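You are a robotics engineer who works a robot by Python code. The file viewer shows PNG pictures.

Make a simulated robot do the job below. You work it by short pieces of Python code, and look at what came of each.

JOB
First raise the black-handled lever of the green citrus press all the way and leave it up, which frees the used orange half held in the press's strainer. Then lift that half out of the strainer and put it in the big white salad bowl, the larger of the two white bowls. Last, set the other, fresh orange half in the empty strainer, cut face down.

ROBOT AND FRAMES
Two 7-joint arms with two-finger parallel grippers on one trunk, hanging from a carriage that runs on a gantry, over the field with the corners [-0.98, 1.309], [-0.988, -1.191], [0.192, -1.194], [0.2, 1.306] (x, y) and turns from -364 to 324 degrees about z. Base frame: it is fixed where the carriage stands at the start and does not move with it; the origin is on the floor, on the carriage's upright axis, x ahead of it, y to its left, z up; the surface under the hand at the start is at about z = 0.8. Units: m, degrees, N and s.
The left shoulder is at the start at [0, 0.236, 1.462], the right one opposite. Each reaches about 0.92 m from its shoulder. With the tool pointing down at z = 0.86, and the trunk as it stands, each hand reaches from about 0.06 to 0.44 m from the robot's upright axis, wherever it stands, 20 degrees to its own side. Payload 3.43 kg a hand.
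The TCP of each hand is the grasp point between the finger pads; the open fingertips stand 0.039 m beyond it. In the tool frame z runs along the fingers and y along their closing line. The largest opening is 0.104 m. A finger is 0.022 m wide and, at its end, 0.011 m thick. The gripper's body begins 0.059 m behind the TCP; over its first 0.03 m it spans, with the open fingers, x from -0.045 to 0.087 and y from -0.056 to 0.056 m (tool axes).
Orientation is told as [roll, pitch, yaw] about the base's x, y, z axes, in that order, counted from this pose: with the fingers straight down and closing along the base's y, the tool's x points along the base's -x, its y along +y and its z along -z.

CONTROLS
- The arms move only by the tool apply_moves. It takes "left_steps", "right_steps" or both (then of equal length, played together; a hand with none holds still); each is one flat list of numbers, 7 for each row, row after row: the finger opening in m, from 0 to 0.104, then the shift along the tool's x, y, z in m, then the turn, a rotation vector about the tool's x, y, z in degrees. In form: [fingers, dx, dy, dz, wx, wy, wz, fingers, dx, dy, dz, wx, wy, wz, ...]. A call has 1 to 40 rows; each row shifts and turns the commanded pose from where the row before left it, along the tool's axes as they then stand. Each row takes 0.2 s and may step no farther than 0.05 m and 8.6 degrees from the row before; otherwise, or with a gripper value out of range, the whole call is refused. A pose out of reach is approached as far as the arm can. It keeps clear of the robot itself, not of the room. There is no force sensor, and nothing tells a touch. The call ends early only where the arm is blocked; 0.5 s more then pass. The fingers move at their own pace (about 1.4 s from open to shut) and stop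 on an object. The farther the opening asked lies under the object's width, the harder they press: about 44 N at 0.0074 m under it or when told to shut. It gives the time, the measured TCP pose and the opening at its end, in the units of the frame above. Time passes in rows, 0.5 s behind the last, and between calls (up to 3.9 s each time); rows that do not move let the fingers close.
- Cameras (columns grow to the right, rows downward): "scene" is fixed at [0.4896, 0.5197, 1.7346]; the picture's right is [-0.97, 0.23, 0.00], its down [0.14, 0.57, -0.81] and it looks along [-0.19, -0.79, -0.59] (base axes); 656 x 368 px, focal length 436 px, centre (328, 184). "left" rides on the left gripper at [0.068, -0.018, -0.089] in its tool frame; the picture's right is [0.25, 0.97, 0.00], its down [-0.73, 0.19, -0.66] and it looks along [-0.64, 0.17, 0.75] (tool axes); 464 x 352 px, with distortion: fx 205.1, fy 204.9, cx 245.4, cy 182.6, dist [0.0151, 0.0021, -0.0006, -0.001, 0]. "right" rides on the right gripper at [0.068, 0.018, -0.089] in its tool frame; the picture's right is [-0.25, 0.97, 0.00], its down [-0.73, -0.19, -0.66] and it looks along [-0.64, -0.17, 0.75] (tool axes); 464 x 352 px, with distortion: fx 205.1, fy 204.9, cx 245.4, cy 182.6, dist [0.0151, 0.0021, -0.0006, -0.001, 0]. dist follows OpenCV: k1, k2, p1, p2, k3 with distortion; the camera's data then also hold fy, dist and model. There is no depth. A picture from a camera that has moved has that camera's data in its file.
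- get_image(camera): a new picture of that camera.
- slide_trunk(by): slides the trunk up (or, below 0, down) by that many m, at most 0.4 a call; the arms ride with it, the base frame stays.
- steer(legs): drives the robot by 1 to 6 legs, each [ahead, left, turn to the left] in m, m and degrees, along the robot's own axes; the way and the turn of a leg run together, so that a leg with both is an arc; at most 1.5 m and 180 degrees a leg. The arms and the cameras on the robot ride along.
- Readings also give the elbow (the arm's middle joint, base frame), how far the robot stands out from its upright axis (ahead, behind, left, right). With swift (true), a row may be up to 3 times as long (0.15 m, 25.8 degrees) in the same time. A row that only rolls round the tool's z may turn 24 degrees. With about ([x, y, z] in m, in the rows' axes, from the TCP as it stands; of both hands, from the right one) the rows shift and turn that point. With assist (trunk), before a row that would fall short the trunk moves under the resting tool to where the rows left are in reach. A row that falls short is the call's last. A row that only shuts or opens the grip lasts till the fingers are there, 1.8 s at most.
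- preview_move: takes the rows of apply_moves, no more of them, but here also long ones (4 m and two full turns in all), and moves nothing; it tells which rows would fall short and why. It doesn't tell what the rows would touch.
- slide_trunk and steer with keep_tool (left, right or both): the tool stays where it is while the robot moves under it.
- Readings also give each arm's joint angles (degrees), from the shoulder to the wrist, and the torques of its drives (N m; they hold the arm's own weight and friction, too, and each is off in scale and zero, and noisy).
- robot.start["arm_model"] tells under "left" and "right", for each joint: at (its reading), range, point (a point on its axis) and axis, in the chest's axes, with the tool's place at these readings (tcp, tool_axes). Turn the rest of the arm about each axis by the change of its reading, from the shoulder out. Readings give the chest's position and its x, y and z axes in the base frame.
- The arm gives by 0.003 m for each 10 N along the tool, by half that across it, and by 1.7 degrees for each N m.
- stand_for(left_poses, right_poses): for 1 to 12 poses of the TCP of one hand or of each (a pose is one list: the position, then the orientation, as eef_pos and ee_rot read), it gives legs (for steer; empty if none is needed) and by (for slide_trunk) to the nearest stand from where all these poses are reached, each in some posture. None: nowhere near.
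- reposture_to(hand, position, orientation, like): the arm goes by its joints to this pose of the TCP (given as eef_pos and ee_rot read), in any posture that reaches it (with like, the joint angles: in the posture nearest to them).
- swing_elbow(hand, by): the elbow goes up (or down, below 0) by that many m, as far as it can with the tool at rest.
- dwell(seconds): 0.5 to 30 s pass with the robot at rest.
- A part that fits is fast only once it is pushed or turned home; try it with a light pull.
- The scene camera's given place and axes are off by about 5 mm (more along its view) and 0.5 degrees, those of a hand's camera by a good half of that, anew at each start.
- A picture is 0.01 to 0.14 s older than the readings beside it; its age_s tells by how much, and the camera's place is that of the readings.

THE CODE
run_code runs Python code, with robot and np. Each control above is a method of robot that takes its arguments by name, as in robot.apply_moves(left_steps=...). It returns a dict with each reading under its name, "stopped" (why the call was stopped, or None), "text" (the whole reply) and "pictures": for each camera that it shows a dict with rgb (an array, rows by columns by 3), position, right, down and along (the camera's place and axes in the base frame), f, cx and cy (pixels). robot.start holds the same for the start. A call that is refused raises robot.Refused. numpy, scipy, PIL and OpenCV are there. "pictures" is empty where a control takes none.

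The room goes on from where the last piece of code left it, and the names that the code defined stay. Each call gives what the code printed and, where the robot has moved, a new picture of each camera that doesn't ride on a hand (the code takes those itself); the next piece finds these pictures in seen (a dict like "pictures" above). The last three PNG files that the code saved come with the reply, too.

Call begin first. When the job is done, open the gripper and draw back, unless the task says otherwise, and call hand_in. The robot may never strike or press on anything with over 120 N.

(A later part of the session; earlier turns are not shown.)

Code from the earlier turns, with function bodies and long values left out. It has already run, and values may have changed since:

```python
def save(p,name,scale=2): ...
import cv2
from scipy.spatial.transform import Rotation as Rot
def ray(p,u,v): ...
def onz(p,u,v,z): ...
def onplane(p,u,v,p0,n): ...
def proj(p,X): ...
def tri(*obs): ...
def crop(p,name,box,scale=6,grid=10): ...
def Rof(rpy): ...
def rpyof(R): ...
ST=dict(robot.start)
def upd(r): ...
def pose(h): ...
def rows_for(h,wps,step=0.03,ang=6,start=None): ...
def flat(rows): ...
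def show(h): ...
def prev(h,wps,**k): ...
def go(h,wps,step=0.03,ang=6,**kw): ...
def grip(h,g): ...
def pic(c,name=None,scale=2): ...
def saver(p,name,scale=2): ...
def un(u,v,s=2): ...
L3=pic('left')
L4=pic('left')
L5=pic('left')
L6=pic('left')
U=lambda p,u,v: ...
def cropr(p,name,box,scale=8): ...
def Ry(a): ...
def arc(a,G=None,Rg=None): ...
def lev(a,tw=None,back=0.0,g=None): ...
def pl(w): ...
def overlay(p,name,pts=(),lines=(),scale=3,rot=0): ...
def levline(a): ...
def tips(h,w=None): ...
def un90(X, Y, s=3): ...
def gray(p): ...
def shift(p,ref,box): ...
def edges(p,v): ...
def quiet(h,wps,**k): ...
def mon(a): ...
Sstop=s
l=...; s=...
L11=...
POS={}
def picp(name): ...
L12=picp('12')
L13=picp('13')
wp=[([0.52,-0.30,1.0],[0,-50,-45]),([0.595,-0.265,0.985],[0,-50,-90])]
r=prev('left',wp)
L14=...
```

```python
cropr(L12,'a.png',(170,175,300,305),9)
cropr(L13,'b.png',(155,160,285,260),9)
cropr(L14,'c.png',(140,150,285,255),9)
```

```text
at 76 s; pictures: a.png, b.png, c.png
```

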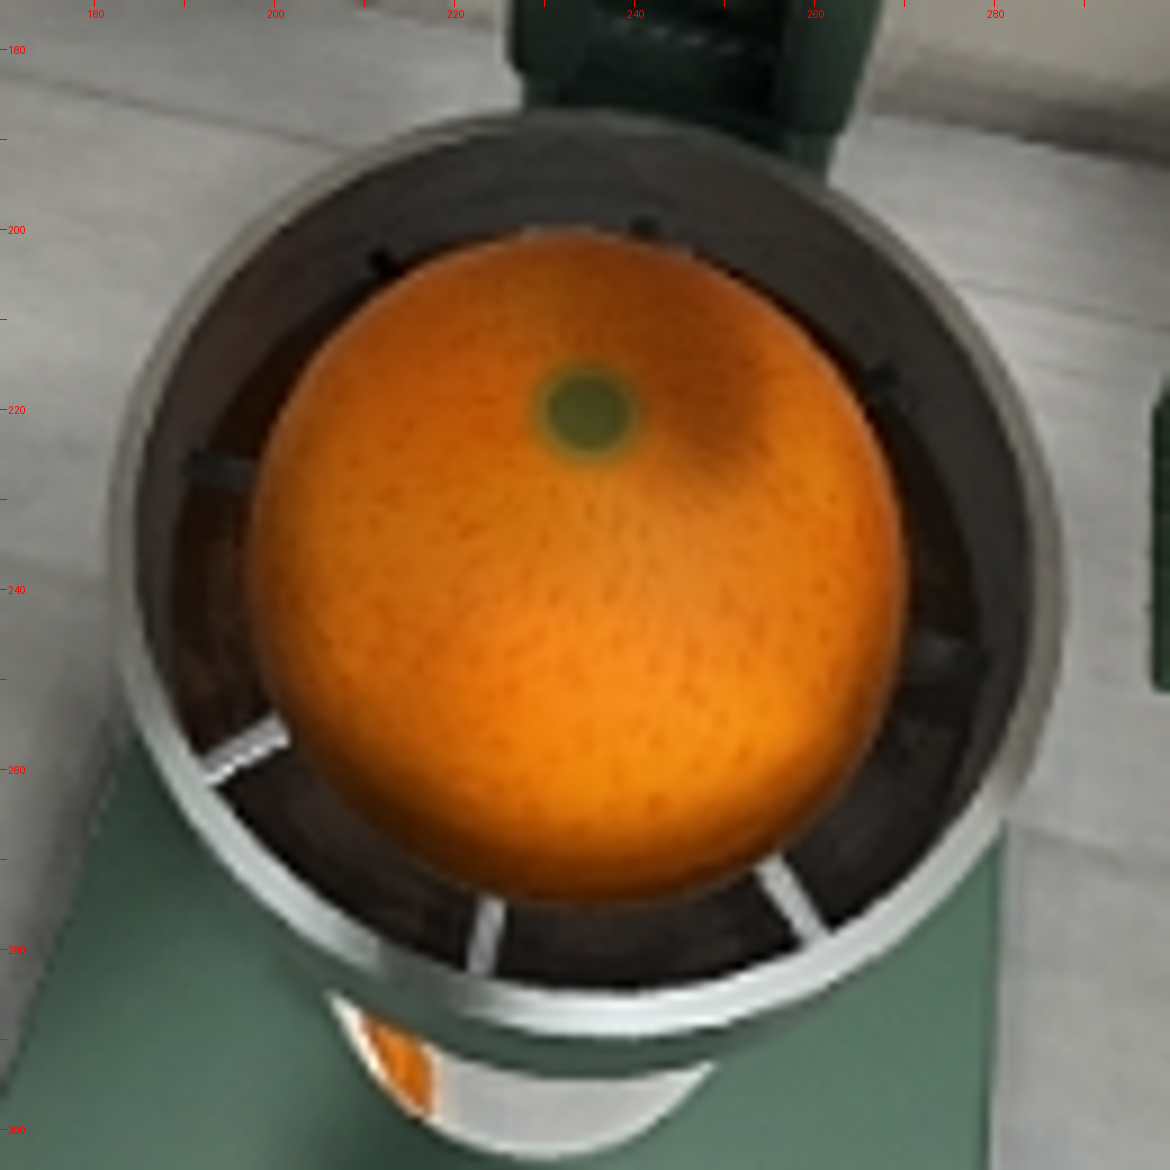

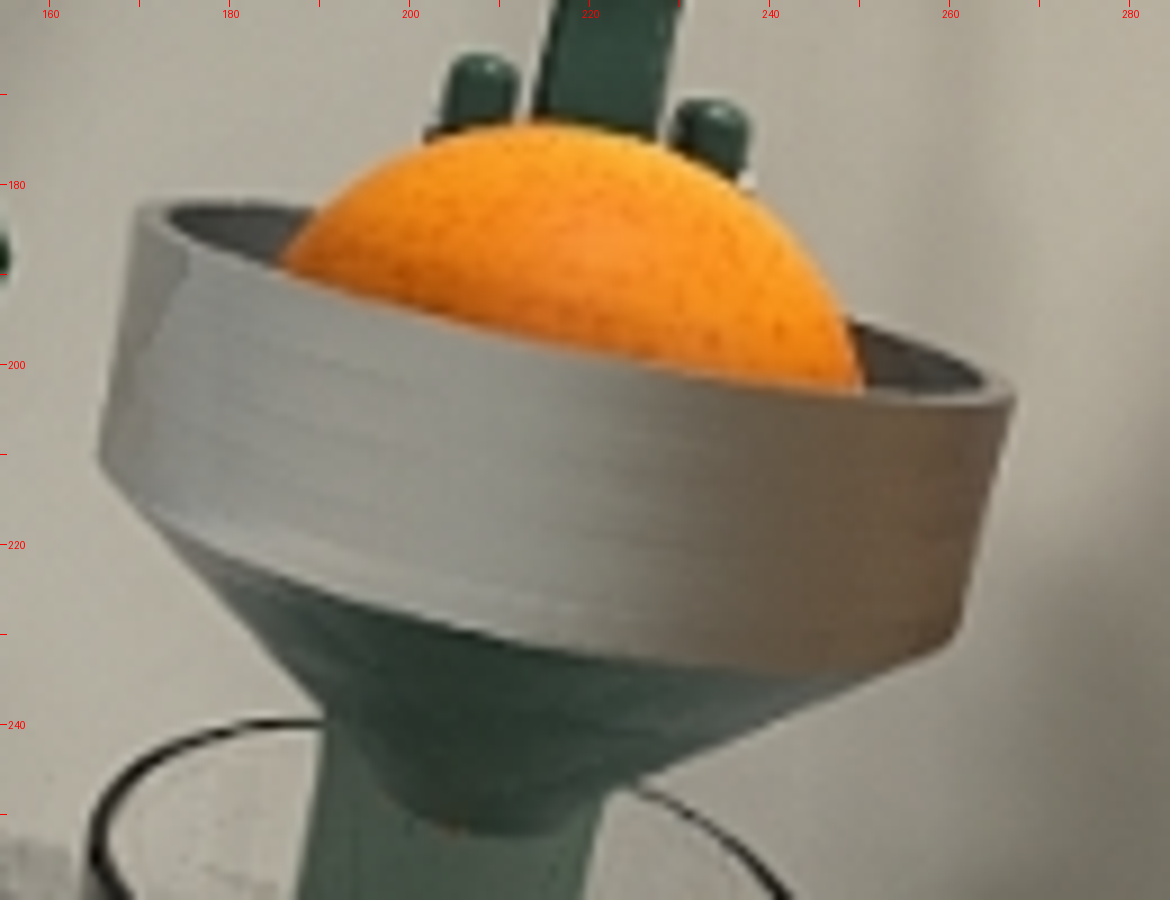

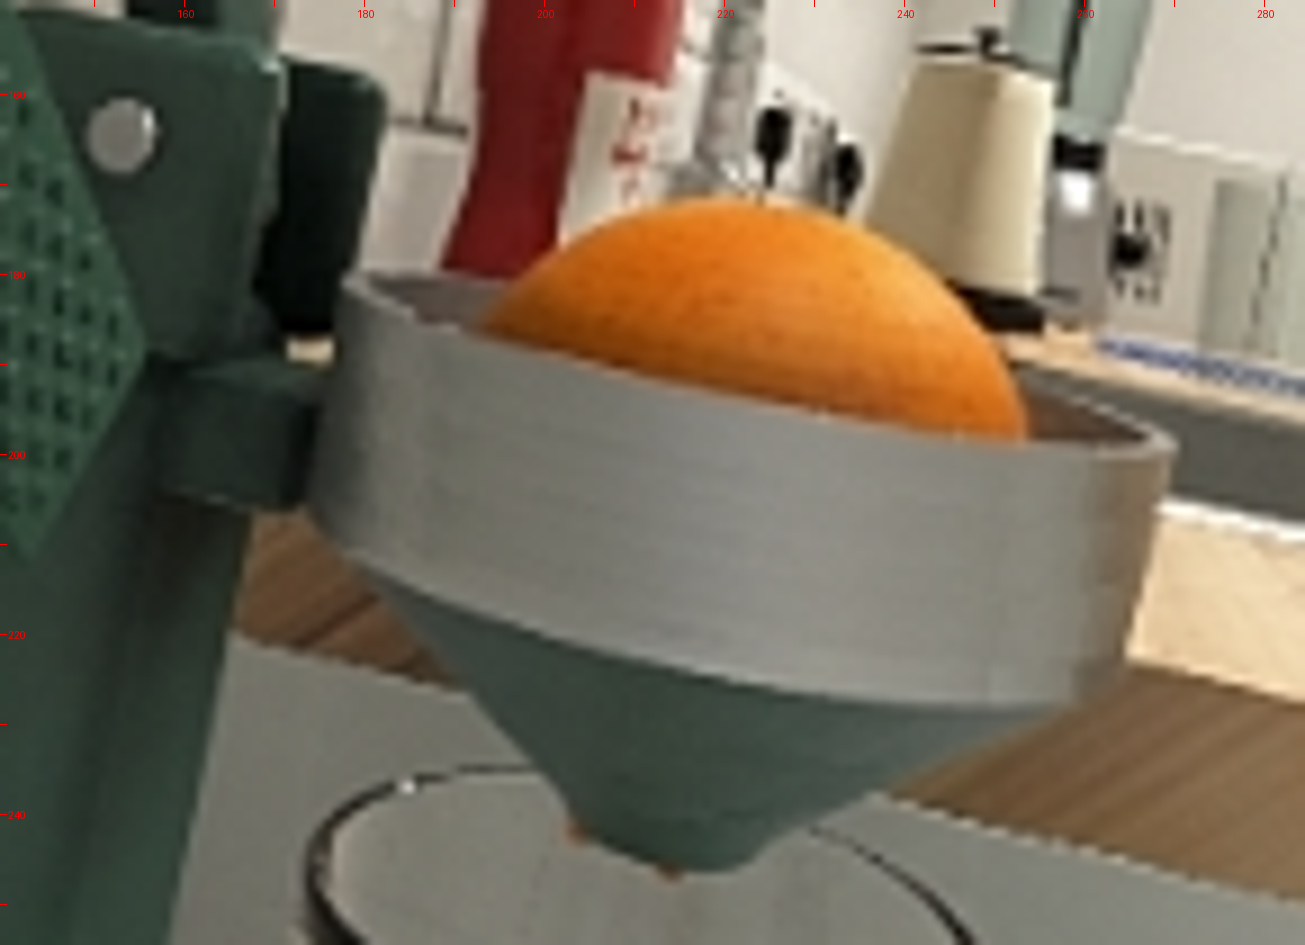

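```python
from scipy.optimize import least_squares
def C(box,s): return lambda X,Y:(463-(box[0]+(X+.5)/s-.5),351-(box[1]+(Y+.5)/s-.5))
c12,c13,c14=C((170,175),9),C((155,160),9),C((140,150),9)
u3=lambda X,Y:un(X,Y,3)
rim={'12':[c12(*x) for x in [(135,540),(215,275),(340,172),(1032,600),(1015,450),(1000,770),(830,932),(620,990),(470,975),(330,900),(210,785),(150,665)]],
 '13':[c13(*x) for x in [(165,217),(985,385),(280,268),(450,322),(650,365),(865,393),(300,206),(880,326)]],
 '14':[c14(*x) for x in [(368,283),(1150,435),(480,332),(650,377),(850,420),(1028,440)]]}
sil={'12':[c12(*x) for x in [(247,560),(270,430),(340,325),(450,250),(570,228),(700,258),(820,355),(890,480),(908,590),(880,720),(780,850),(600,905),(490,895),(380,845),(290,740)]],
 '13':[c13(*x) for x in [(280,265),(320,205),(400,152),(530,122),(660,140),(760,195),(830,290),(865,390)]],
 '14':[c14(*x) for x in [(480,325),(560,248),(650,208),(740,198),(850,220),(940,275),(1005,360),(1028,435)]]}
V={'3':L3,'4':L4,'5':L5,'6':L6,'11':L11,'12':L12,'13':L13,'14':L14}
pts={'pin':{'3':u3(575,582),'4':u3(487,531),'5':u3(647,475),'14':c14(120,135),'12':u3(681,490)},
 'juice':{'3':u3(642,794),'4':u3(595,796),'5':u3(701,664),'13':u3(568,1013),'14':u3(588,983),'11':u3(639,879)},
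 'dot':{'11':u3(767,701),'12':c12(588,412)},
 'ccorner':{'6':u3(862,493),'5':u3(767,421)},
 'cfront':{'3':u3(1378,862),'4':u3(1254,690)}}
# nominal mount from a picture with known tcp
def camM(p): return np.stack([p['right'],p['down'],p['along']],1)
P,R=L14['tcp']; print(R.T@(L14['position']-P), R.T@camM(L14))
Mt=np.mean([v['tcp'][1].T@camM(v) for v in (L12,L13,L14)],0); Ut,_,Vt=np.linalg.svd(Mt); Mt=Ut@Vt
ct=np.mean([v['tcp'][1].T@(v['position']-v['tcp'][0]) for v in (L12,L13,L14)],0)
def adj(p,m,e=np.zeros(6)):
    q=dict(p); M=camM(p); q['position']=np.array(p['position'])+M@m[:3]+e[:3]
    M=Rot.from_rotvec(e[3:]).as_matrix()@M@Rot.from_rotvec(m[3:]).as_matrix(); q['right'],q['down'],q['along']=M.T; return q
TC=dict(L14); TC['position']=ct; TC['right'],TC['down'],TC['along']=Mt.T
fing=[((-0.011,1),u3(468,567)),((0.011,1),u3(430,637)),((-0.011,-1),u3(895,662)),((0.011,-1),u3(896,753))]
th=np.linspace(0,2*np.pi,360)
def dome(c,a,h,n=40):
    ph=np.linspace(0,np.pi/2,n); T,Ph=np.meshgrid(th[::3],ph)
    return np.stack([c[0]+a*np.cos(Ph)*np.cos(T),c[1]+a*np.cos(Ph)*np.sin(T),c[2]+h*np.sin(Ph)],-1).reshape(-1,3)
def circ(c,r): return np.stack([c[0]+r*np.cos(th),c[1]+r*np.sin(th),c[2]+0*th],1)
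def sdist(poly,q):
    a=poly; b=np.roll(poly,-1,0); ab=b-a; out=[]
    for x in q:
        t=np.clip(((x-a)*ab).sum(1)/((ab**2).sum(1)+1e-12),0,1); d=np.linalg.norm(a+ab*t[:,None]-x,axis=1); i=d.argmin()
        out.append(d[i]*np.sign(ab[i,0]*(x-a[i])[1]-ab[i,1]*(x-a[i])[0]))
    return out
from scipy.spatial import ConvexHull
def hull(uv): return uv[ConvexHull(uv).vertices]
keys=list(V); pk=list(pts)
def res(x):
    m=x[:6]; rc,rr=x[6:9],x[9]; oc,oa,oh=x[10:13],x[13],x[14]; hw=x[15]
    PX=x[16:16+3*len(pk)].reshape(-1,3); E=x[16+3*len(pk):].reshape(-1,6)
    cams={k:adj(V[k],m,E[i]) for i,k in enumerate(keys)}; r=[]
    for k in rim: r+=sdist(hull(proj(cams[k],circ(rc,rr))),np.array(rim[k]))
    for k in sil: r+=sdist(hull(proj(cams[k],dome(oc,oa,oh))),np.array(sil[k]))
    for i,n in enumerate(pk):
        for k,uv in pts[n].items(): r+=list(proj(cams[k],PX[i])[0]-uv)
    tc=adj(TC,m)
    for (fx,s),uv in fing: r+=list((proj(tc,np.array([fx,s*hw,0.039]))[0]-uv)*0.5)
    r=list(np.array(r)/0.5)
    r+=list(m[:3]/0.003)+list(m[3:]/0.006)+list((E[:,:3]/0.0006).ravel())+list((E[:,3:]/0.003).ravel())
    return np.array(r)
x0=np.r_[np.zeros(6),0.6035,-0.366,0.962,0.047,0.6035,-0.366,0.948,0.034,0.034,0.053,[0.6733,-0.3448,0.9796,0.6034,-0.3686,0.8218,0.6035,-0.366,0.982,0.785,-0.5397,0.9154,0.2,-0.52,0.92],np.zeros(6*len(keys))]
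sol=least_squares(res,x0,x_scale=0.001,diff_step=None,loss='soft_l1',max_nfev=30)
x=sol.x; MNT=x[:6]
print('mount',x[:3],np.degrees(x[3:6]),'\nring',x[6:10],'\norange',x[10:15],'hw',x[15]); print(dict(zip(pk,x[16:31].reshape(-1,3)))); print(np.sqrt(np.mean(sol.fun**2)),np.abs(sol.fun).max())
print(x[31:].reshape(-1,6))
```

```text
[ 0.0656 -0.0171 -0.0896] [[ 0.2516 -0.7297 -0.6357]
 [ 0.9679  0.1893  0.1657]
 [-0.0005 -0.657   0.7539]]
mount [ 0.0003 -0.0012 -0.0016] [-0.6818  0.1405  0.032 ] 
ring [ 0.6062 -0.3643  0.9664  0.0474] 
orange [ 0.6029 -0.3647  0.9561  0.0352  0.0347] hw 0.05350730269585874
{'pin': array([ 0.6735, -0.3412,  0.9837]), 'juice': array([ 0.6044, -0.3648,  0.8283]), 'dot': array([ 0.6024, -0.3649,  0.9898]), 'ccorner': array([ 0.7907, -0.5385,  0.9196]), 'cfront': array([ 0.1832, -0.5425,  0.9124])}
2.466576147267212 11.95435847464629
[[-0.0001  0.     -0.0002  0.0022  0.0023 -0.0005]
 [-0.     -0.0001 -0.     -0.0003 -0.0008 -0.0004]
 [ 0.0001  0.0002  0.      0.0027 -0.0001  0.0018]
 [ 0.0001 -0.      0.0001 -0.0005 -0.0022  0.0003]
 [-0.0001  0.0002 -0.      0.0013  0.0009  0.0005]
 [ 0.     -0.0001  0.0002 -0.0007 -0.0011 -0.0003]
 [-0.      0.     -0.0001 -0.0003 -0.0004  0.0001]
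 [ 0.     -0.0002  0.     -0.002  -0.0003 -0.0001]]
at 76 s; pictures: none, as the robot has not moved
```

```python
r=robot.get_image(camera='left'); print(r['text']); print(r['pictures']['left']['position'],L14['position'],ct)
TC['position']=np.array([0.068,-0.018,-0.089]); print(Mt)
lab=[]
for k in rim: lab+=[('rim',k,i) for i in range(len(rim[k]))]
for k in sil: lab+=[('sil',k,i) for i in range(len(sil[k]))]
for n in pk:
    for k in pts[n]: lab+=[(n,k,0),(n,k,1)]
lab+=[('fing',i//2,i%2) for i in range(8)]
sol=least_squares(res,x,x_scale=0.001,loss='soft_l1',max_nfev=40); x=sol.x; MNT=x[:6]
print([(l,round(v,1)) for l,v in zip(lab,sol.fun) if abs(v)>2])
print('mount',x[:3],np.degrees(x[3:6]),'\nring',x[6:10],'\norange',x[10:15],'hw',x[15]); print(dict(zip(pk,x[16:31].reshape(-1,3)))); print(np.sqrt(np.mean(sol.fun**2)),sol.status)
```

```text
taken
[ 0.577  -0.1536  0.9915] [ 0.577  -0.1536  0.9915] [ 0.0669 -0.017  -0.0907]
[[ 0.2523 -0.7304 -0.6347]
 [ 0.9676  0.1904  0.1656]
 [-0.0001 -0.6559  0.7548]]
[(('rim', '13', 0), np.float64(-7.0)), (('rim', '13', 1), np.float64(-8.2)), (('rim', '13', 2), np.float64(3.9)), (('rim', '13', 3), np.float64(10.8)), (('rim', '13', 4), np.float64(11.2)), (('rim', '13', 5), np.float64(4.1)), (('rim', '13', 6), np.float64(-10.2)), (('rim', '13', 7), np.float64(-11.1)), (('rim', '14', 0), np.float64(-7.9)), (('rim', '14', 1), np.float64(-12.2)), (('rim', '14', 3), np.float64(5.7)), (('rim', '14', 4), np.float64(6.0)), (('pin', '12', 1), np.float64(2.5))]
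mount [ 0.0011  0.0008 -0.0012] [-0.5927  0.1116 -0.0556] 
ring [ 0.6069 -0.3635  0.9681  0.0472] 
orange [ 0.6035 -0.364   0.9581  0.035   0.0342] hw 0.05325523350280302
{'pin': array([ 0.6738, -0.3405,  0.9852]), 'juice': array([ 0.6048, -0.3642,  0.8301]), 'dot': array([ 0.6035, -0.364 ,  0.9907]), 'ccorner': array([ 0.7915, -0.5378,  0.9206]), 'cfront': array([ 0.1838, -0.543 ,  0.9141])}
2.4768006228816644 2
at 76 s; pictures: none, as the robot has not moved
```

```python
x[6:10]=[0.604,-0.364,0.973,0.046]
sol=least_squares(res,x,x_scale=0.001,loss='soft_l1',max_nfev=40); x=sol.x; MNT=x[:6]
print([(l,round(v,1)) for l,v in zip(lab,sol.fun) if abs(v)>2])
print('mount',x[:3],np.degrees(x[3:6]),'\nring',x[6:10],'\norange',x[10:15],'hw',x[15]); print(dict(zip(pk,x[16:31].reshape(-1,3)))); print(np.sqrt(np.mean(sol.fun**2)),sol.status)
RC,RR=x[6:9].copy(),x[9]; OC,OA,OH=x[10:13].copy(),x[13],x[14]
cams={k:adj(V[k],MNT,x[31:].reshape(-1,6)[i]) for i,k in enumerate(keys)}
# spokes: meet the ring's inner wall
def oncyl(p,uv,c,r):
    o,d=ray(p,*uv); a=d[:2]@d[:2]; b=2*d[:2]@(o-c)[:2]; cc=(o-c)[:2]@(o-c)[:2]-r*r
    t=(-b+np.sqrt(b*b-4*a*cc))/(2*a); return o+t*d
for X in [(645,222),(380,258),(882,372),(188,462),(985,655)]: print(oncyl(cams['12'],c12(*X),RC,RR))
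print('ram',tri((cams['11'],*u3(842,456)),(cams['13'],*u3(691,385))))
print('ram edge',onplane(cams['14'],*u3(553,345),[0,-0.364,0],[0,1,0]),onplane(cams['14'],*u3(530,398),[0,-0.364,0],[0,1,0]))
```

```text
[(('rim', '12', 5), np.float64(-2.4)), (('pin', '12', 1), np.float64(2.6))]
mount [ 0.0008  0.0021 -0.0016] [-0.1892  0.1849 -0.0742] 
ring [ 0.6036 -0.364   0.9739  0.0455] 
orange [ 0.6034 -0.3642  0.9574  0.0352  0.0344] hw 0.053517220893334286
{'pin': array([ 0.674 , -0.3405,  0.9844]), 'juice': array([ 0.6046, -0.3645,  0.8279]), 'dot': array([ 0.6036, -0.3642,  0.9903]), 'ccorner': array([ 0.7917, -0.5382,  0.9175]), 'cfront': array([ 0.182 , -0.544 ,  0.9125])}
0.5612239301538909 2
[ 0.6491 -0.3641  0.9543]
[ 0.6368 -0.3329  0.9522]
[ 0.6368 -0.3951  0.9526]
[ 0.6055 -0.3186  0.9509]
[ 0.6067 -0.4094  0.9511]
ram (array([ 0.6842, -0.3653,  1.0546]), [0.0005, 0.0005])
ram edge [ 0.6621 -0.364   1.0438] [ 0.6668 -0.364   1.0234]
at 76 s; pictures: none, as the robot has not moved
```

```python
tc=adj(TC,MNT)
for X in [(896,753),(915,760),(930,765),(945,763),(960,750),(985,715),(1000,707),(1040,703),(1075,665),(1333,435),(1066,550),(1085,553)]:
    print(X,onplane(tc,*u3(*X),[0.011,0,0],[1,0,0])*1000)
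cropr(L12,'a.png',(285,195,365,265),12)
cropr(L12,'b.png',(95,160,175,230),12)
```

```text
(896, 753) [ 11.     -53.3223  37.6224]
(915, 760) [ 11.     -57.354   38.6351]
(930, 765) [ 11.     -60.4547  39.1802]
(945, 763) [ 11.     -62.45    36.4317]
(960, 750) [ 11.     -62.703   29.0079]
(985, 715) [ 11.     -61.2847  13.2529]
(1000, 707) [ 11.     -62.1764   9.3464]
(1040, 703) [ 11.     -66.5238   5.0941]
(1075, 665) [ 11.     -65.6907  -7.7301]
(1333, 435) [ 11.     -65.6312 -52.8751]
(1066, 550) [ 11.     -53.606  -31.4851]
(1085, 553) [ 11.     -55.6422 -31.5807]
at 76 s; pictures: a.png, b.png
```

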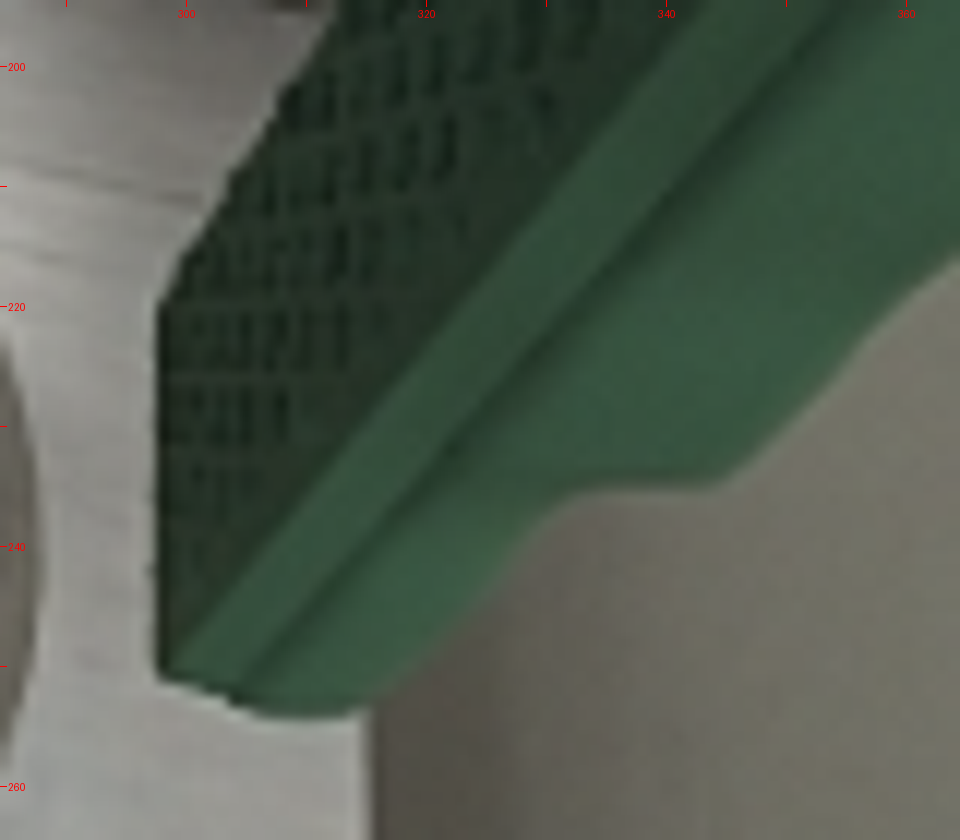

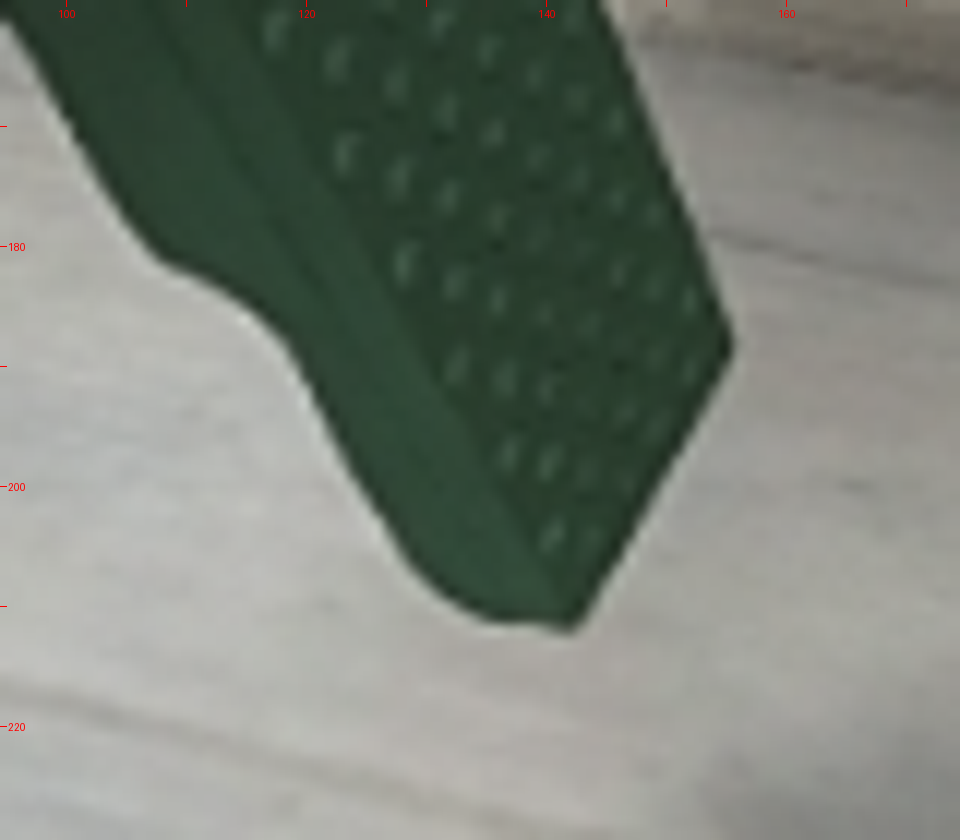

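```python
wp=[([0.53,-0.24,1.04],[0,-35,-60]),([0.44,-0.20,1.02],[0,0,0])]
go('left',wp)
r=upd(robot.steer(legs=[[-0.17,0,0]],keep_tool='left')); show('left')
go('left',[([0.385,-0.145,0.93],[0,0,0])])
L15=picp('15'); saver(L15,'a.png',3)
```

```text
left pos [0.4413, -0.1994, 1.0198] rot [0.0, -0.4, 0.0] w 0.1038 q [-43.0, -40.0, 54.5, 86.7, 44.3, -126.0, 87.4] tau [1.16, 5.86, 10.7, 10.78, 0.12, 0.13, -0.09] elb [0.1644, 0.0551, 1.1994] chest [0.1847, -0.1984, 1.4688] stop None
left pos [0.4436, -0.2018, 1.0211] rot [0.0, -0.5, -0.2] w 0.1038 q [-29.2, -8.1, 48.2, 59.4, 42.7, -123.2, 71.9] tau [1.43, 14.2, 13.32, 10.77, 0.02, -0.05, -0.17] elb [0.1104, -0.0152, 1.2083] chest [0.016, -0.1983, 1.468] stop None
left pos [0.3854, -0.1452, 0.9291] rot [0.0, 0.0, -0.2] w 0.1038 q [-26.3, -21.6, 43.2, 68.4, 35.3, -109.4, 61.5] tau [0.06, 11.54, 12.47, 11.12, 0.0, -0.18, -0.09] elb [0.0484, 0.0207, 1.1775] chest [0.016, -0.1984, 1.468] stop None
at 86 s; pictures: scene, a.png
```

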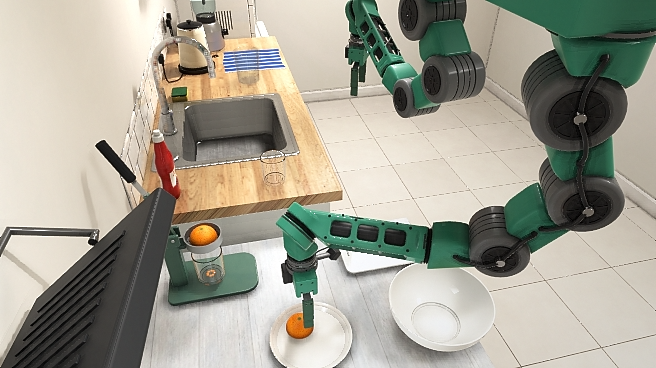

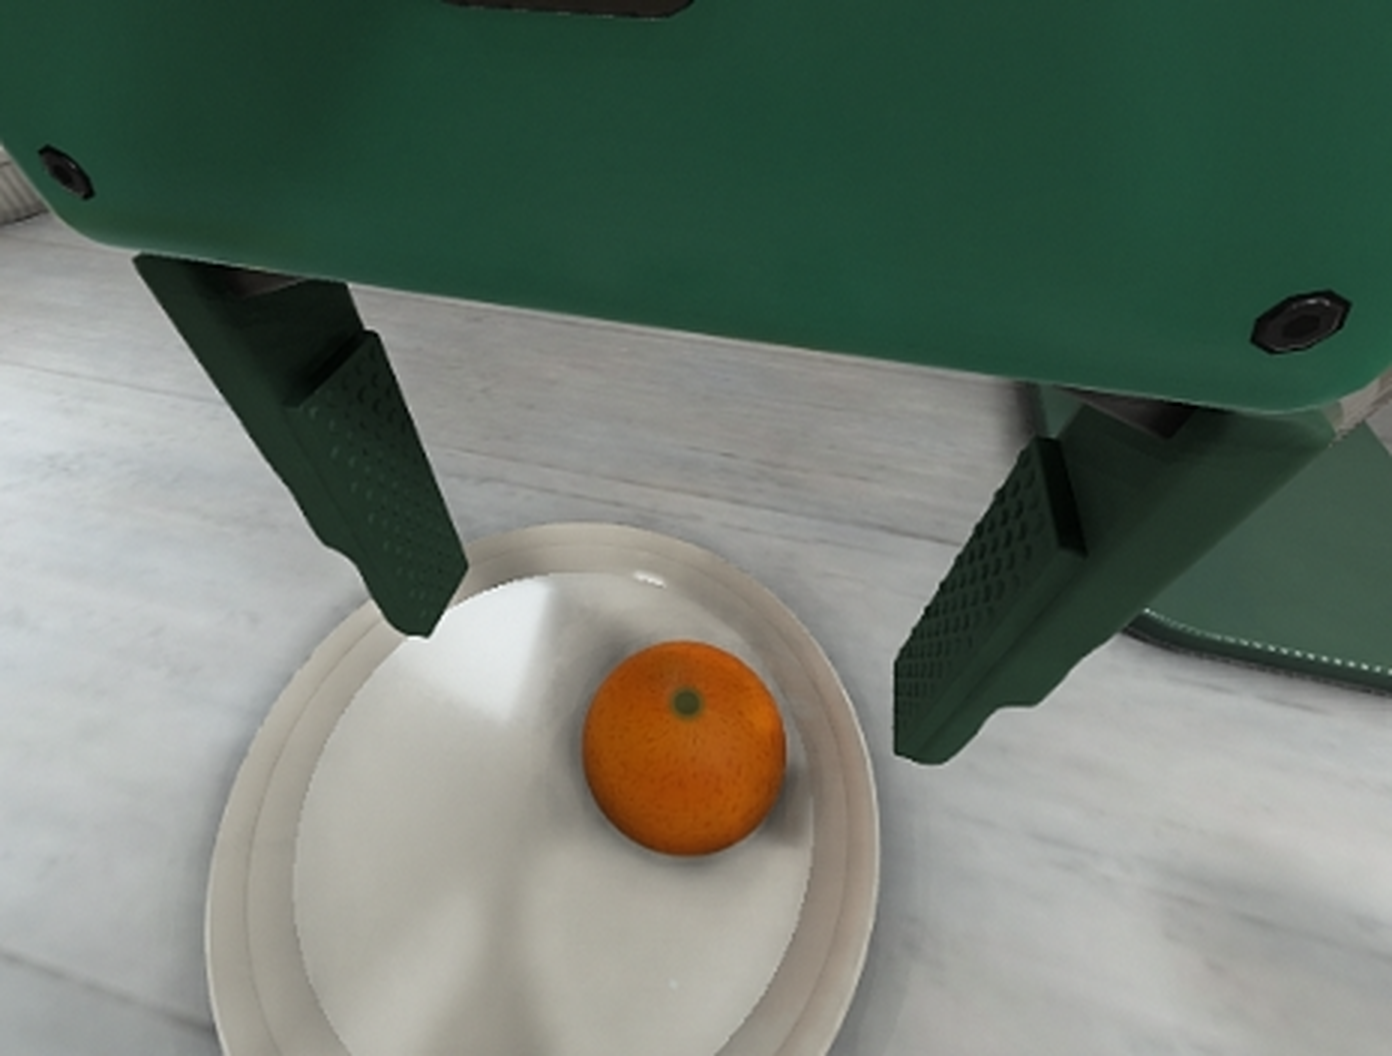

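```python
go('left',[([0.375,-0.11,0.90],[0,-30,-60])])
L16=picp('16'); saver(L16,'a.png',3)
go('left',[([0.385,-0.14,1.0],[0,-10,0])])
r=upd(robot.steer(legs=[[-0.36,0,0]])); show('left')
L17=picp('17'); saver(L17,'b.png',3)
```

```text
left pos [0.372, -0.1106, 0.9003] rot [-0.2, -30.0, -59.7] w 0.1038 q [-10.2, -33.9, 30.8, 85.7, 46.4, -75.9, -35.4] tau [0.48, 5.12, 9.55, 11.58, 0.46, 0.51, -0.02] elb [-0.0435, 0.0487, 1.1686] chest [0.0157, -0.1983, 1.468] stop None
left pos [0.3849, -0.1397, 1.0005] rot [0.3, -10.1, 0.3] w 0.1038 q [-28.1, -32.3, 50.1, 81.3, 30.5, -109.9, 63.6] tau [1.9, 8.98, 11.4, 10.82, -0.08, 0.17, -0.22] elb [0.015, 0.0404, 1.1882] chest [0.0157, -0.1983, 1.468] stop None
left pos [0.025, -0.1394, 1.0014] rot [0.2, -10.1, 0.2] w 0.1038 q [-28.1, -32.2, 50.0, 81.2, 30.5, -109.8, 63.5] tau [0.39, 9.42, 12.22, 11.34, -0.01, 0.02, -0.13] elb [-0.3443, 0.0422, 1.1911] chest [-0.345, -0.1949, 1.4691] stop None
at 94 s; pictures: scene, a.png, b.png
```

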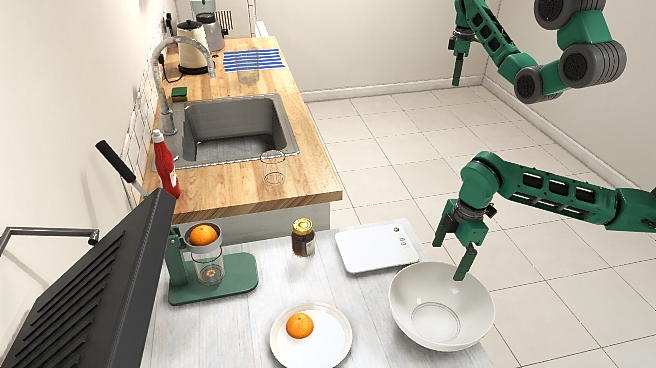

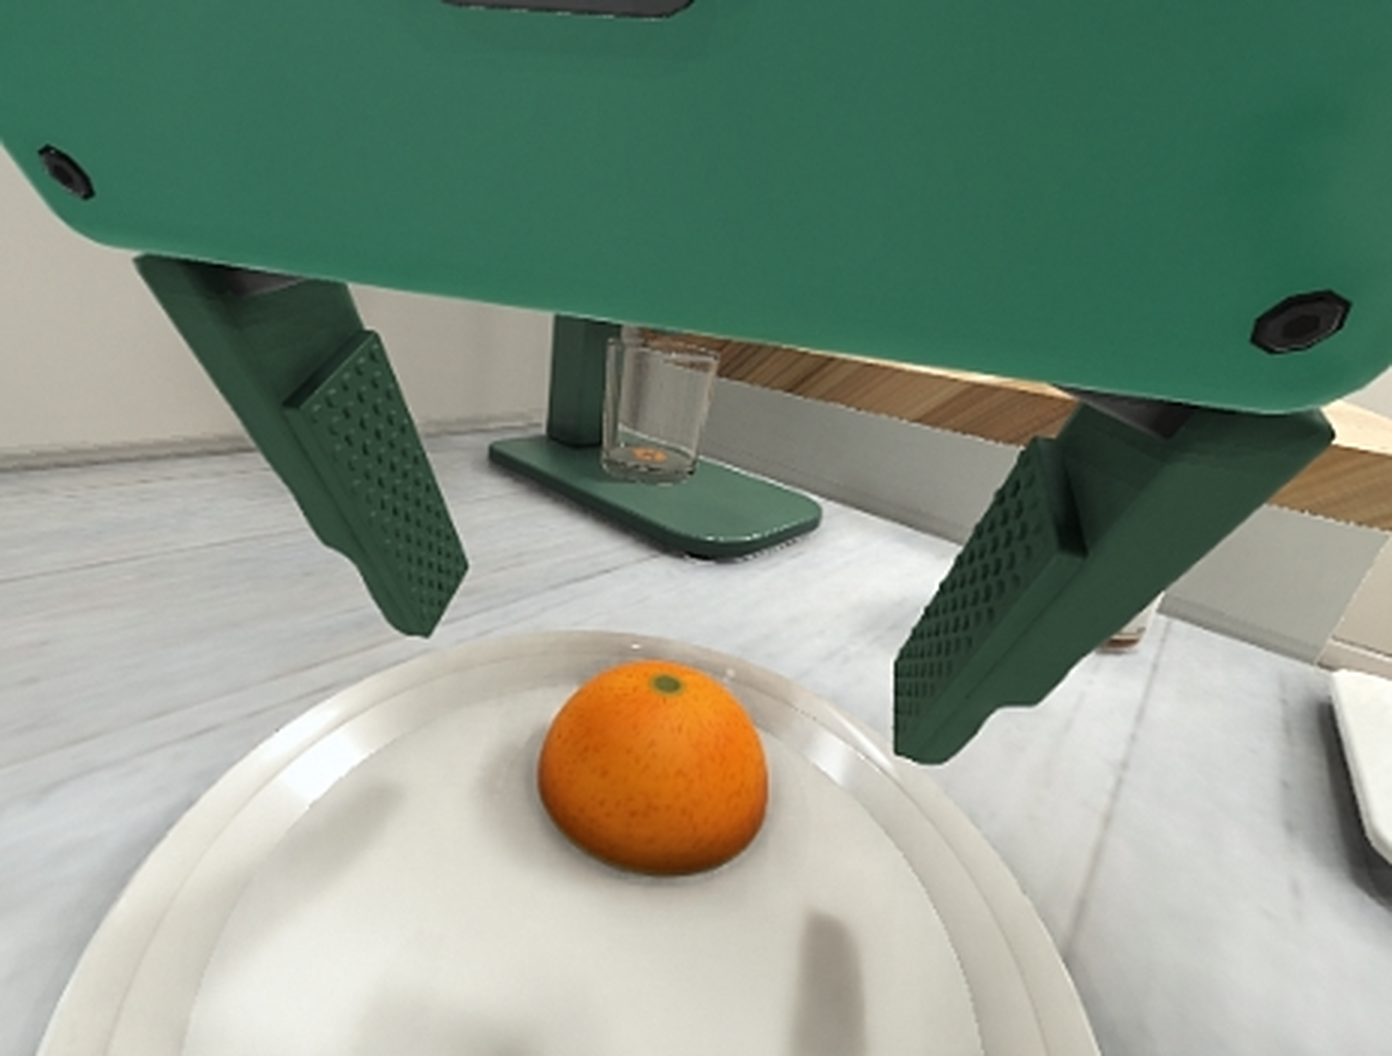

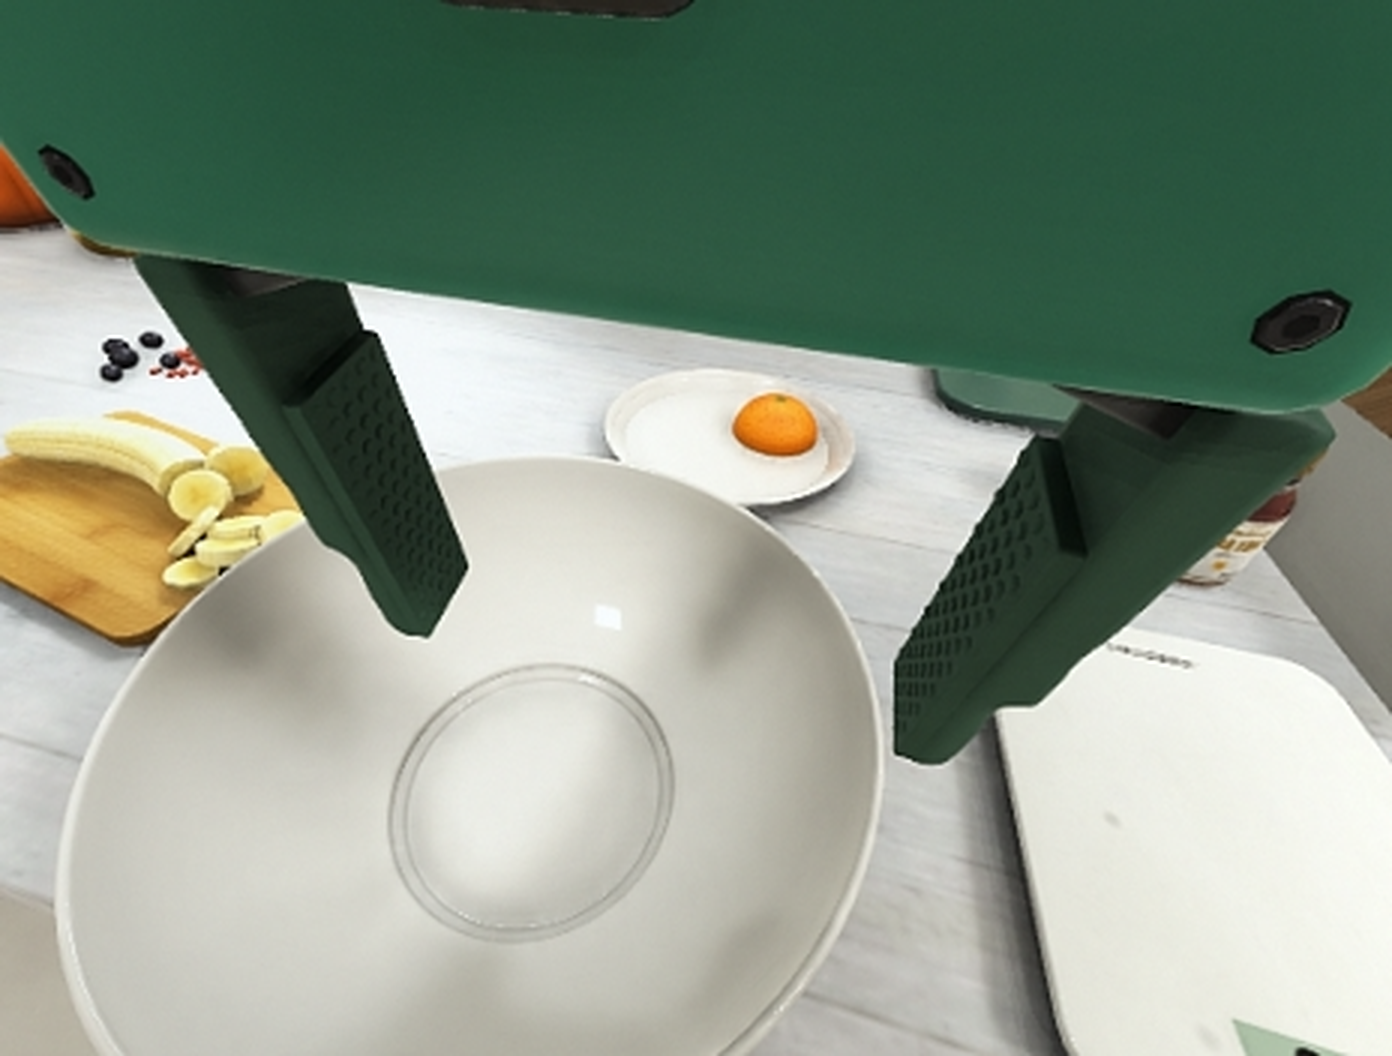

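```python
go('left',[([0.04,-0.03,1.0],[0,5,-25])])
L18=picp('18'); saver(L18,'a.png',3)
wp=[([0.06,0.02,1.12],[0,-25,45])]
r=prev('left',wp)
if 'every row' in r['text']:
    go('left',wp); L19=picp('19'); saver(L19,'b.png',3)
```

```text
left pos [0.04, -0.0284, 1.0] rot [-0.5, 5.0, -25.3] w 0.1038 q [-10.3, -26.8, 52.5, 72.8, 46.0, -130.0, 32.0] tau [-0.08, 10.38, 12.61, 11.39, -0.08, -0.12, -0.03] elb [-0.3157, 0.0347, 1.195] chest [-0.3454, -0.1949, 1.4691] stop None
every row is in reach
left pos [0.0592, 0.0186, 1.1191] rot [0.3, -25.6, 45.0] w 0.1038 q [-14.2, -41.1, 61.9, 90.8, 19.1, -120.6, 94.9] tau [0.3, 6.74, 12.27, 10.88, -0.5, 0.13, -0.16] elb [-0.3566, 0.043, 1.21] chest [-0.3453, -0.1949, 1.4691] stop None
at 99 s; pictures: scene, a.png, b.png
```

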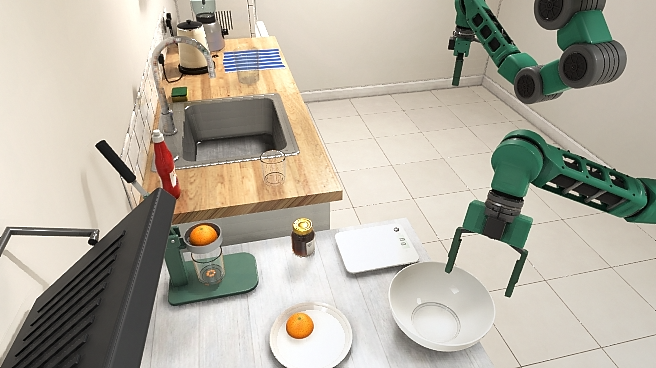

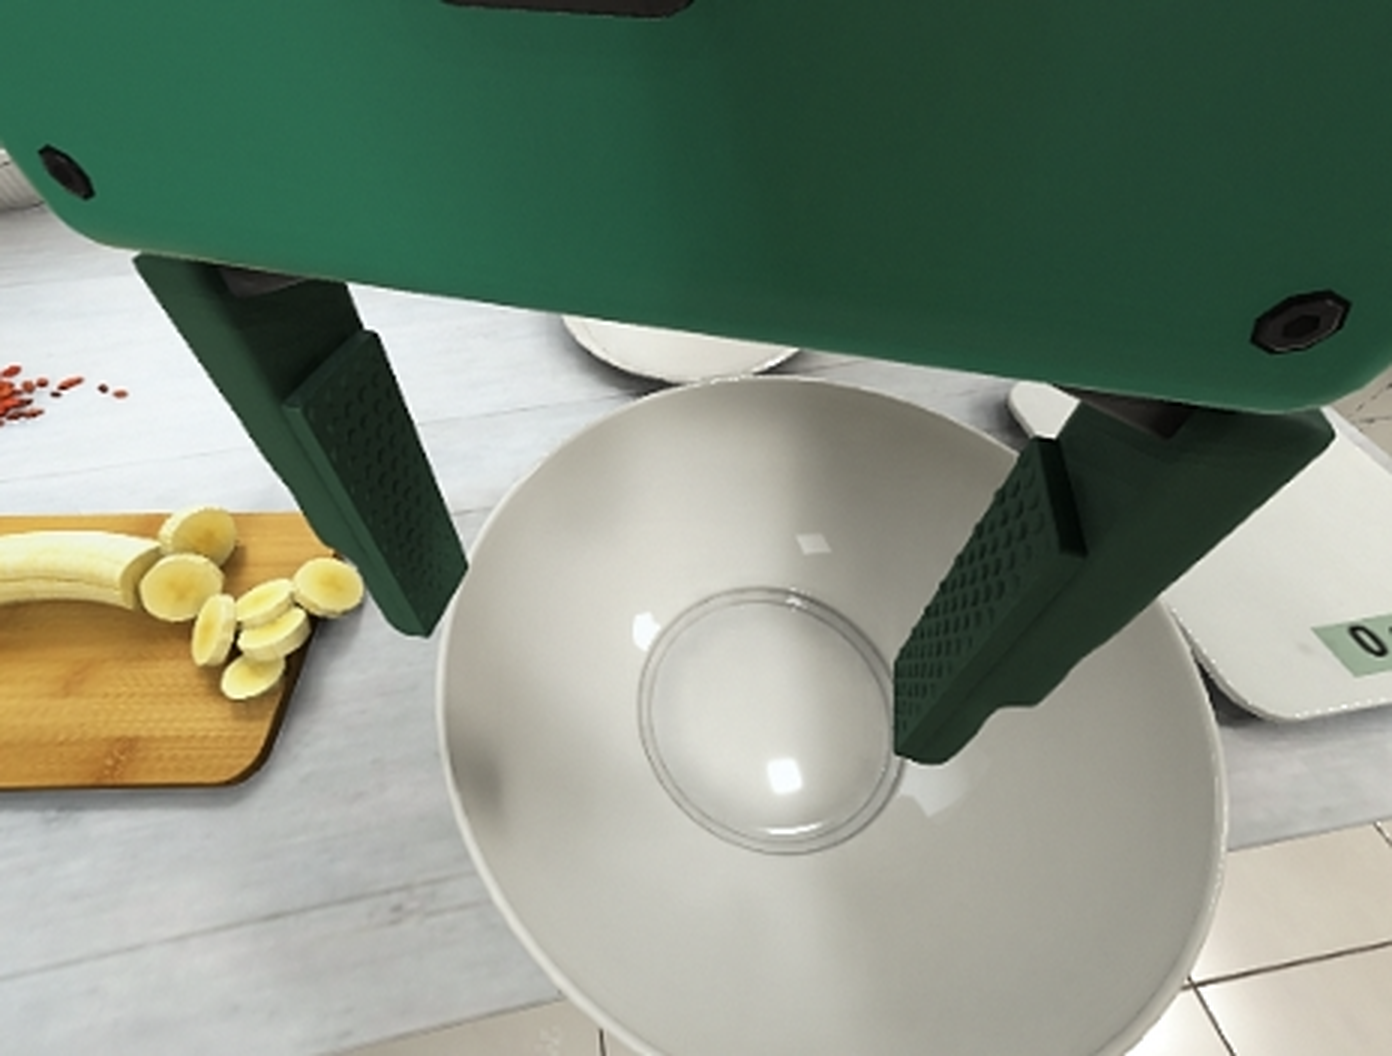

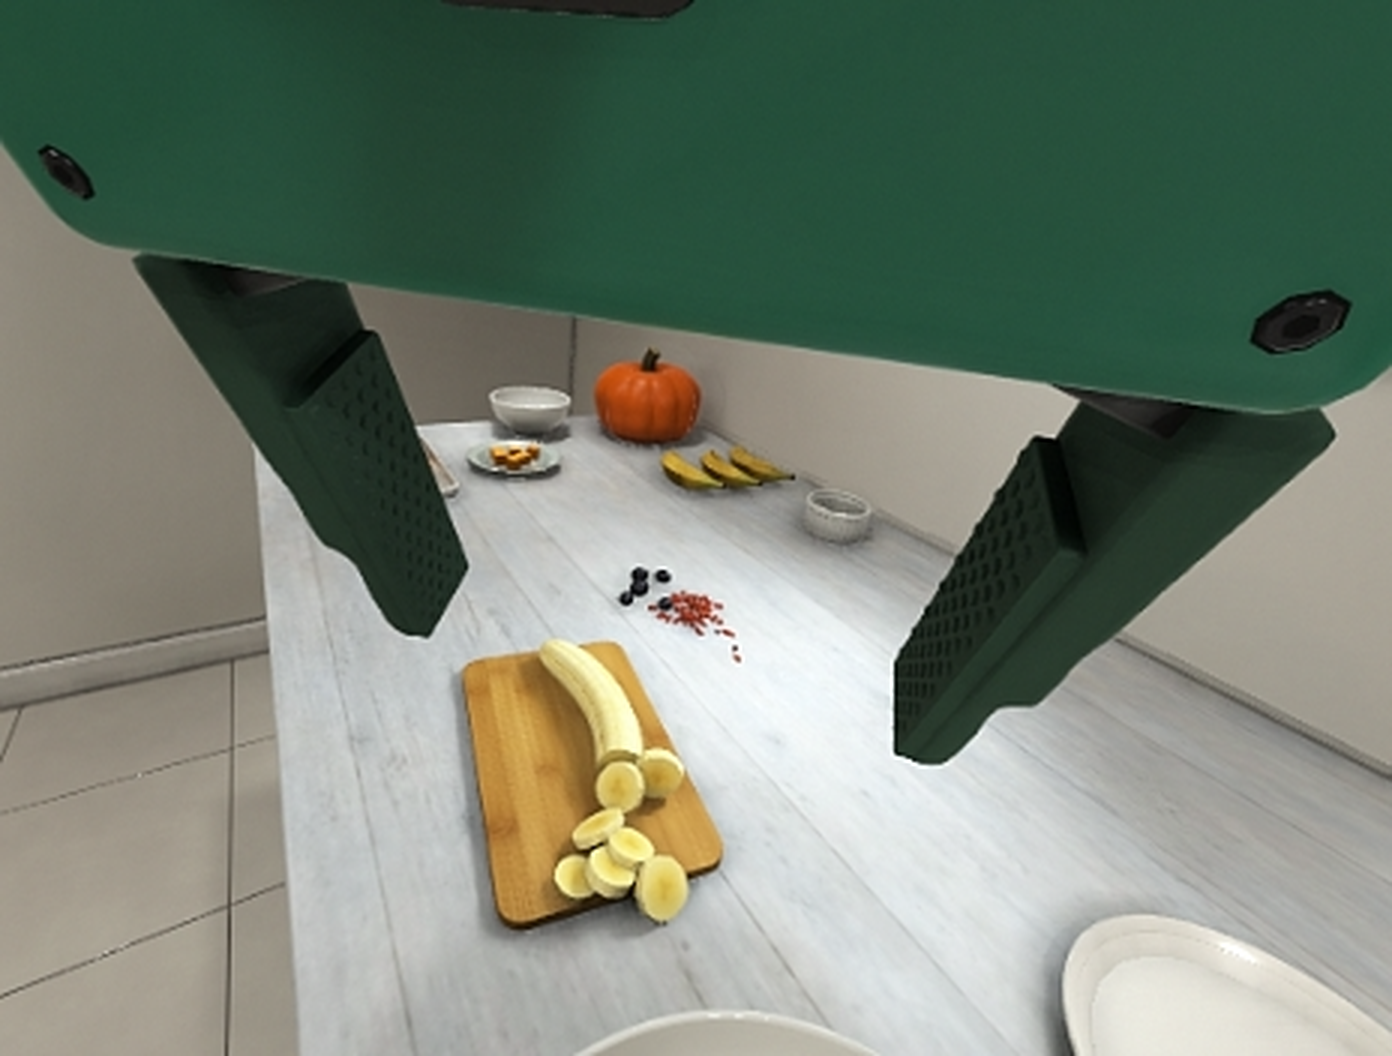

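```python
A=lambda p:adj(p,MNT)
b=onz(A(L19),*u3(530,432),0.803); o=A(L19)['position']; n=(b-o)*[1,1,0]
print('far bowl',b,'dia',np.linalg.norm(onplane(A(L19),*u3(488,397),b,n)-onplane(A(L19),*u3(572,400),b,n)))
def fitcirc(obs,x0):
    f=lambda x:np.concatenate([sdist(hull(proj(A(p),circ(x[:3],x[3]))),np.array([u3(*q) for q in qs])) for p,qs in obs])
    s=least_squares(f,x0,x_scale=0.001); return s.x,np.abs(s.fun).max()
BR=fitcirc([(L17,[(55,900),(100,725),(200,590),(520,457),(700,485),(830,595),(884,770),(850,915),(760,1040)]),(L18,[(436,690),(480,535),(600,415),(760,375),(950,415),(1228,810),(1190,985),(560,990),(470,845)])],[0.07,-0.08,0.89,0.125]); print('rim',BR)
BF=fitcirc([(L17,[(388,820),(420,730),(550,663),(640,695),(676,780),(630,890),(510,942),(420,905)]),(L18,[(638,700),(670,625),(765,586),(850,615),(790,855),(690,820),(870,820)])],[0.07,-0.08,0.81,0.055]); print('floor',BF)
def omask(p,seed):
    hsv=cv2.cvtColor(p['rgb'],cv2.COLOR_RGB2HSV); big=cv2.resize(p['rgb'],None,fx=4,fy=4,interpolation=cv2.INTER_CUBIC).astype(float)
    m=((big[...,0]-big[...,2])/(big[...,0]+5)>0.55)&(big[...,0]>1.25*big[...,1])&(big[...,0]>45)
    n,l=cv2.connectedComponents(m.astype(np.uint8)); k=l[int(seed[1]*4),int(seed[0]*4)]
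    c=max(cv2.findContours((l==k).astype(np.uint8),cv2.RETR_EXTERNAL,cv2.CHAIN_APPROX_NONE)[0],key=len)[:,0]
    return (c+.5)/4-.5
obs=[(L15,omask(L15,u3(685,770))),(L16,omask(L16,u3(655,780))),(L17,omask(L17,u3(775,430)))]
def f(x):
    r=[]
    for p,c in obs: r+=sdist(hull(proj(A(p),dome(x[:3],x[3],x[4]))),c[::max(1,len(c)//30)])
    return np.array(r)
s=least_squares(f,[0.4,-0.15,0.81,0.035,0.035],x_scale=0.001); FO=s.x; print('fresh',FO,np.abs(s.fun).max(),s.fun.std())
print(tri((A(L15),*u3(687,702)),(A(L16),*u3(667,684))))
cropr(L16,'a.png',(165,205,270,305),9)
```

```text
far bowl [0.4225 1.0131 0.803 ] dia 0.15472628743280029
rim (array([ 0.0614, -0.0812,  0.903 ,  0.1242]), np.float64(1.2459328395452998))
floor (array([ 0.0628, -0.0812,  0.8166,  0.0607]), np.float64(0.9316054980004906))
fresh [ 0.3966 -0.1507  0.8076  0.0345  0.032 ] 0.5833466699457032 0.2493334777214313
(array([ 0.3968, -0.1508,  0.8397]), [0.0003, 0.0003])
at 99 s; pictures: a.png
```

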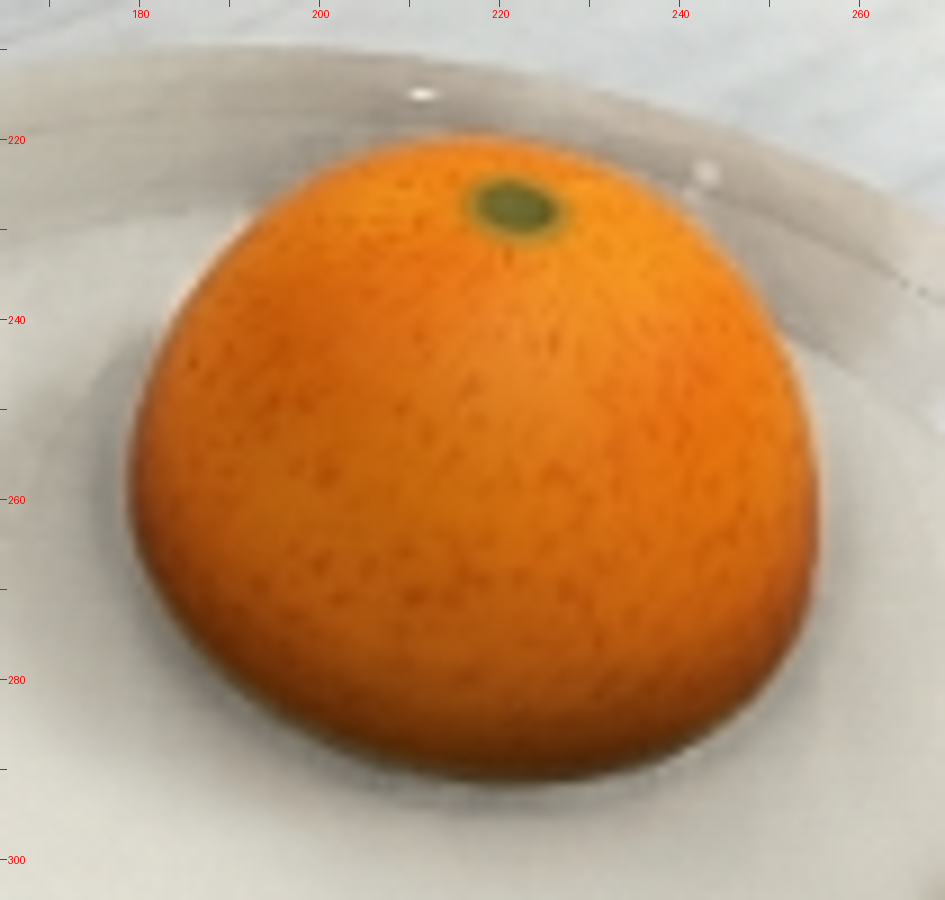

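```python
go('left',[([0.08,-0.10,1.10],[0,0,0])])
poses=[[0.6035,-0.364,1.005,0,0,0],[0.6035,-0.364,1.07,0,0,0],[0.062,-0.081,0.86,0,0,20],[0.062,-0.081,1.0,0,0,20],[0.3,-0.2,1.02,0,0,0]]
print(robot.stand_for(left_poses=poses)['text']); print(ST['robot x, y, heading'])
```

```text
left pos [0.0798, -0.0991, 1.1005] rot [-0.1, 0.0, -0.2] w 0.1038 q [-17.9, -22.7, 67.4, 64.2, 54.0, -139.8, 71.8] tau [1.45, 12.01, 13.47, 10.81, 0.04, -0.02, -0.14] elb [-0.2697, 0.012, 1.2297] chest [-0.3448, -0.1963, 1.4671] stop None
legs: [[0.45, -0.3, 0.0]]
by: 0.0
[-0.3424, -0.1966, -0.1]
at 101 s; pictures: scene
```

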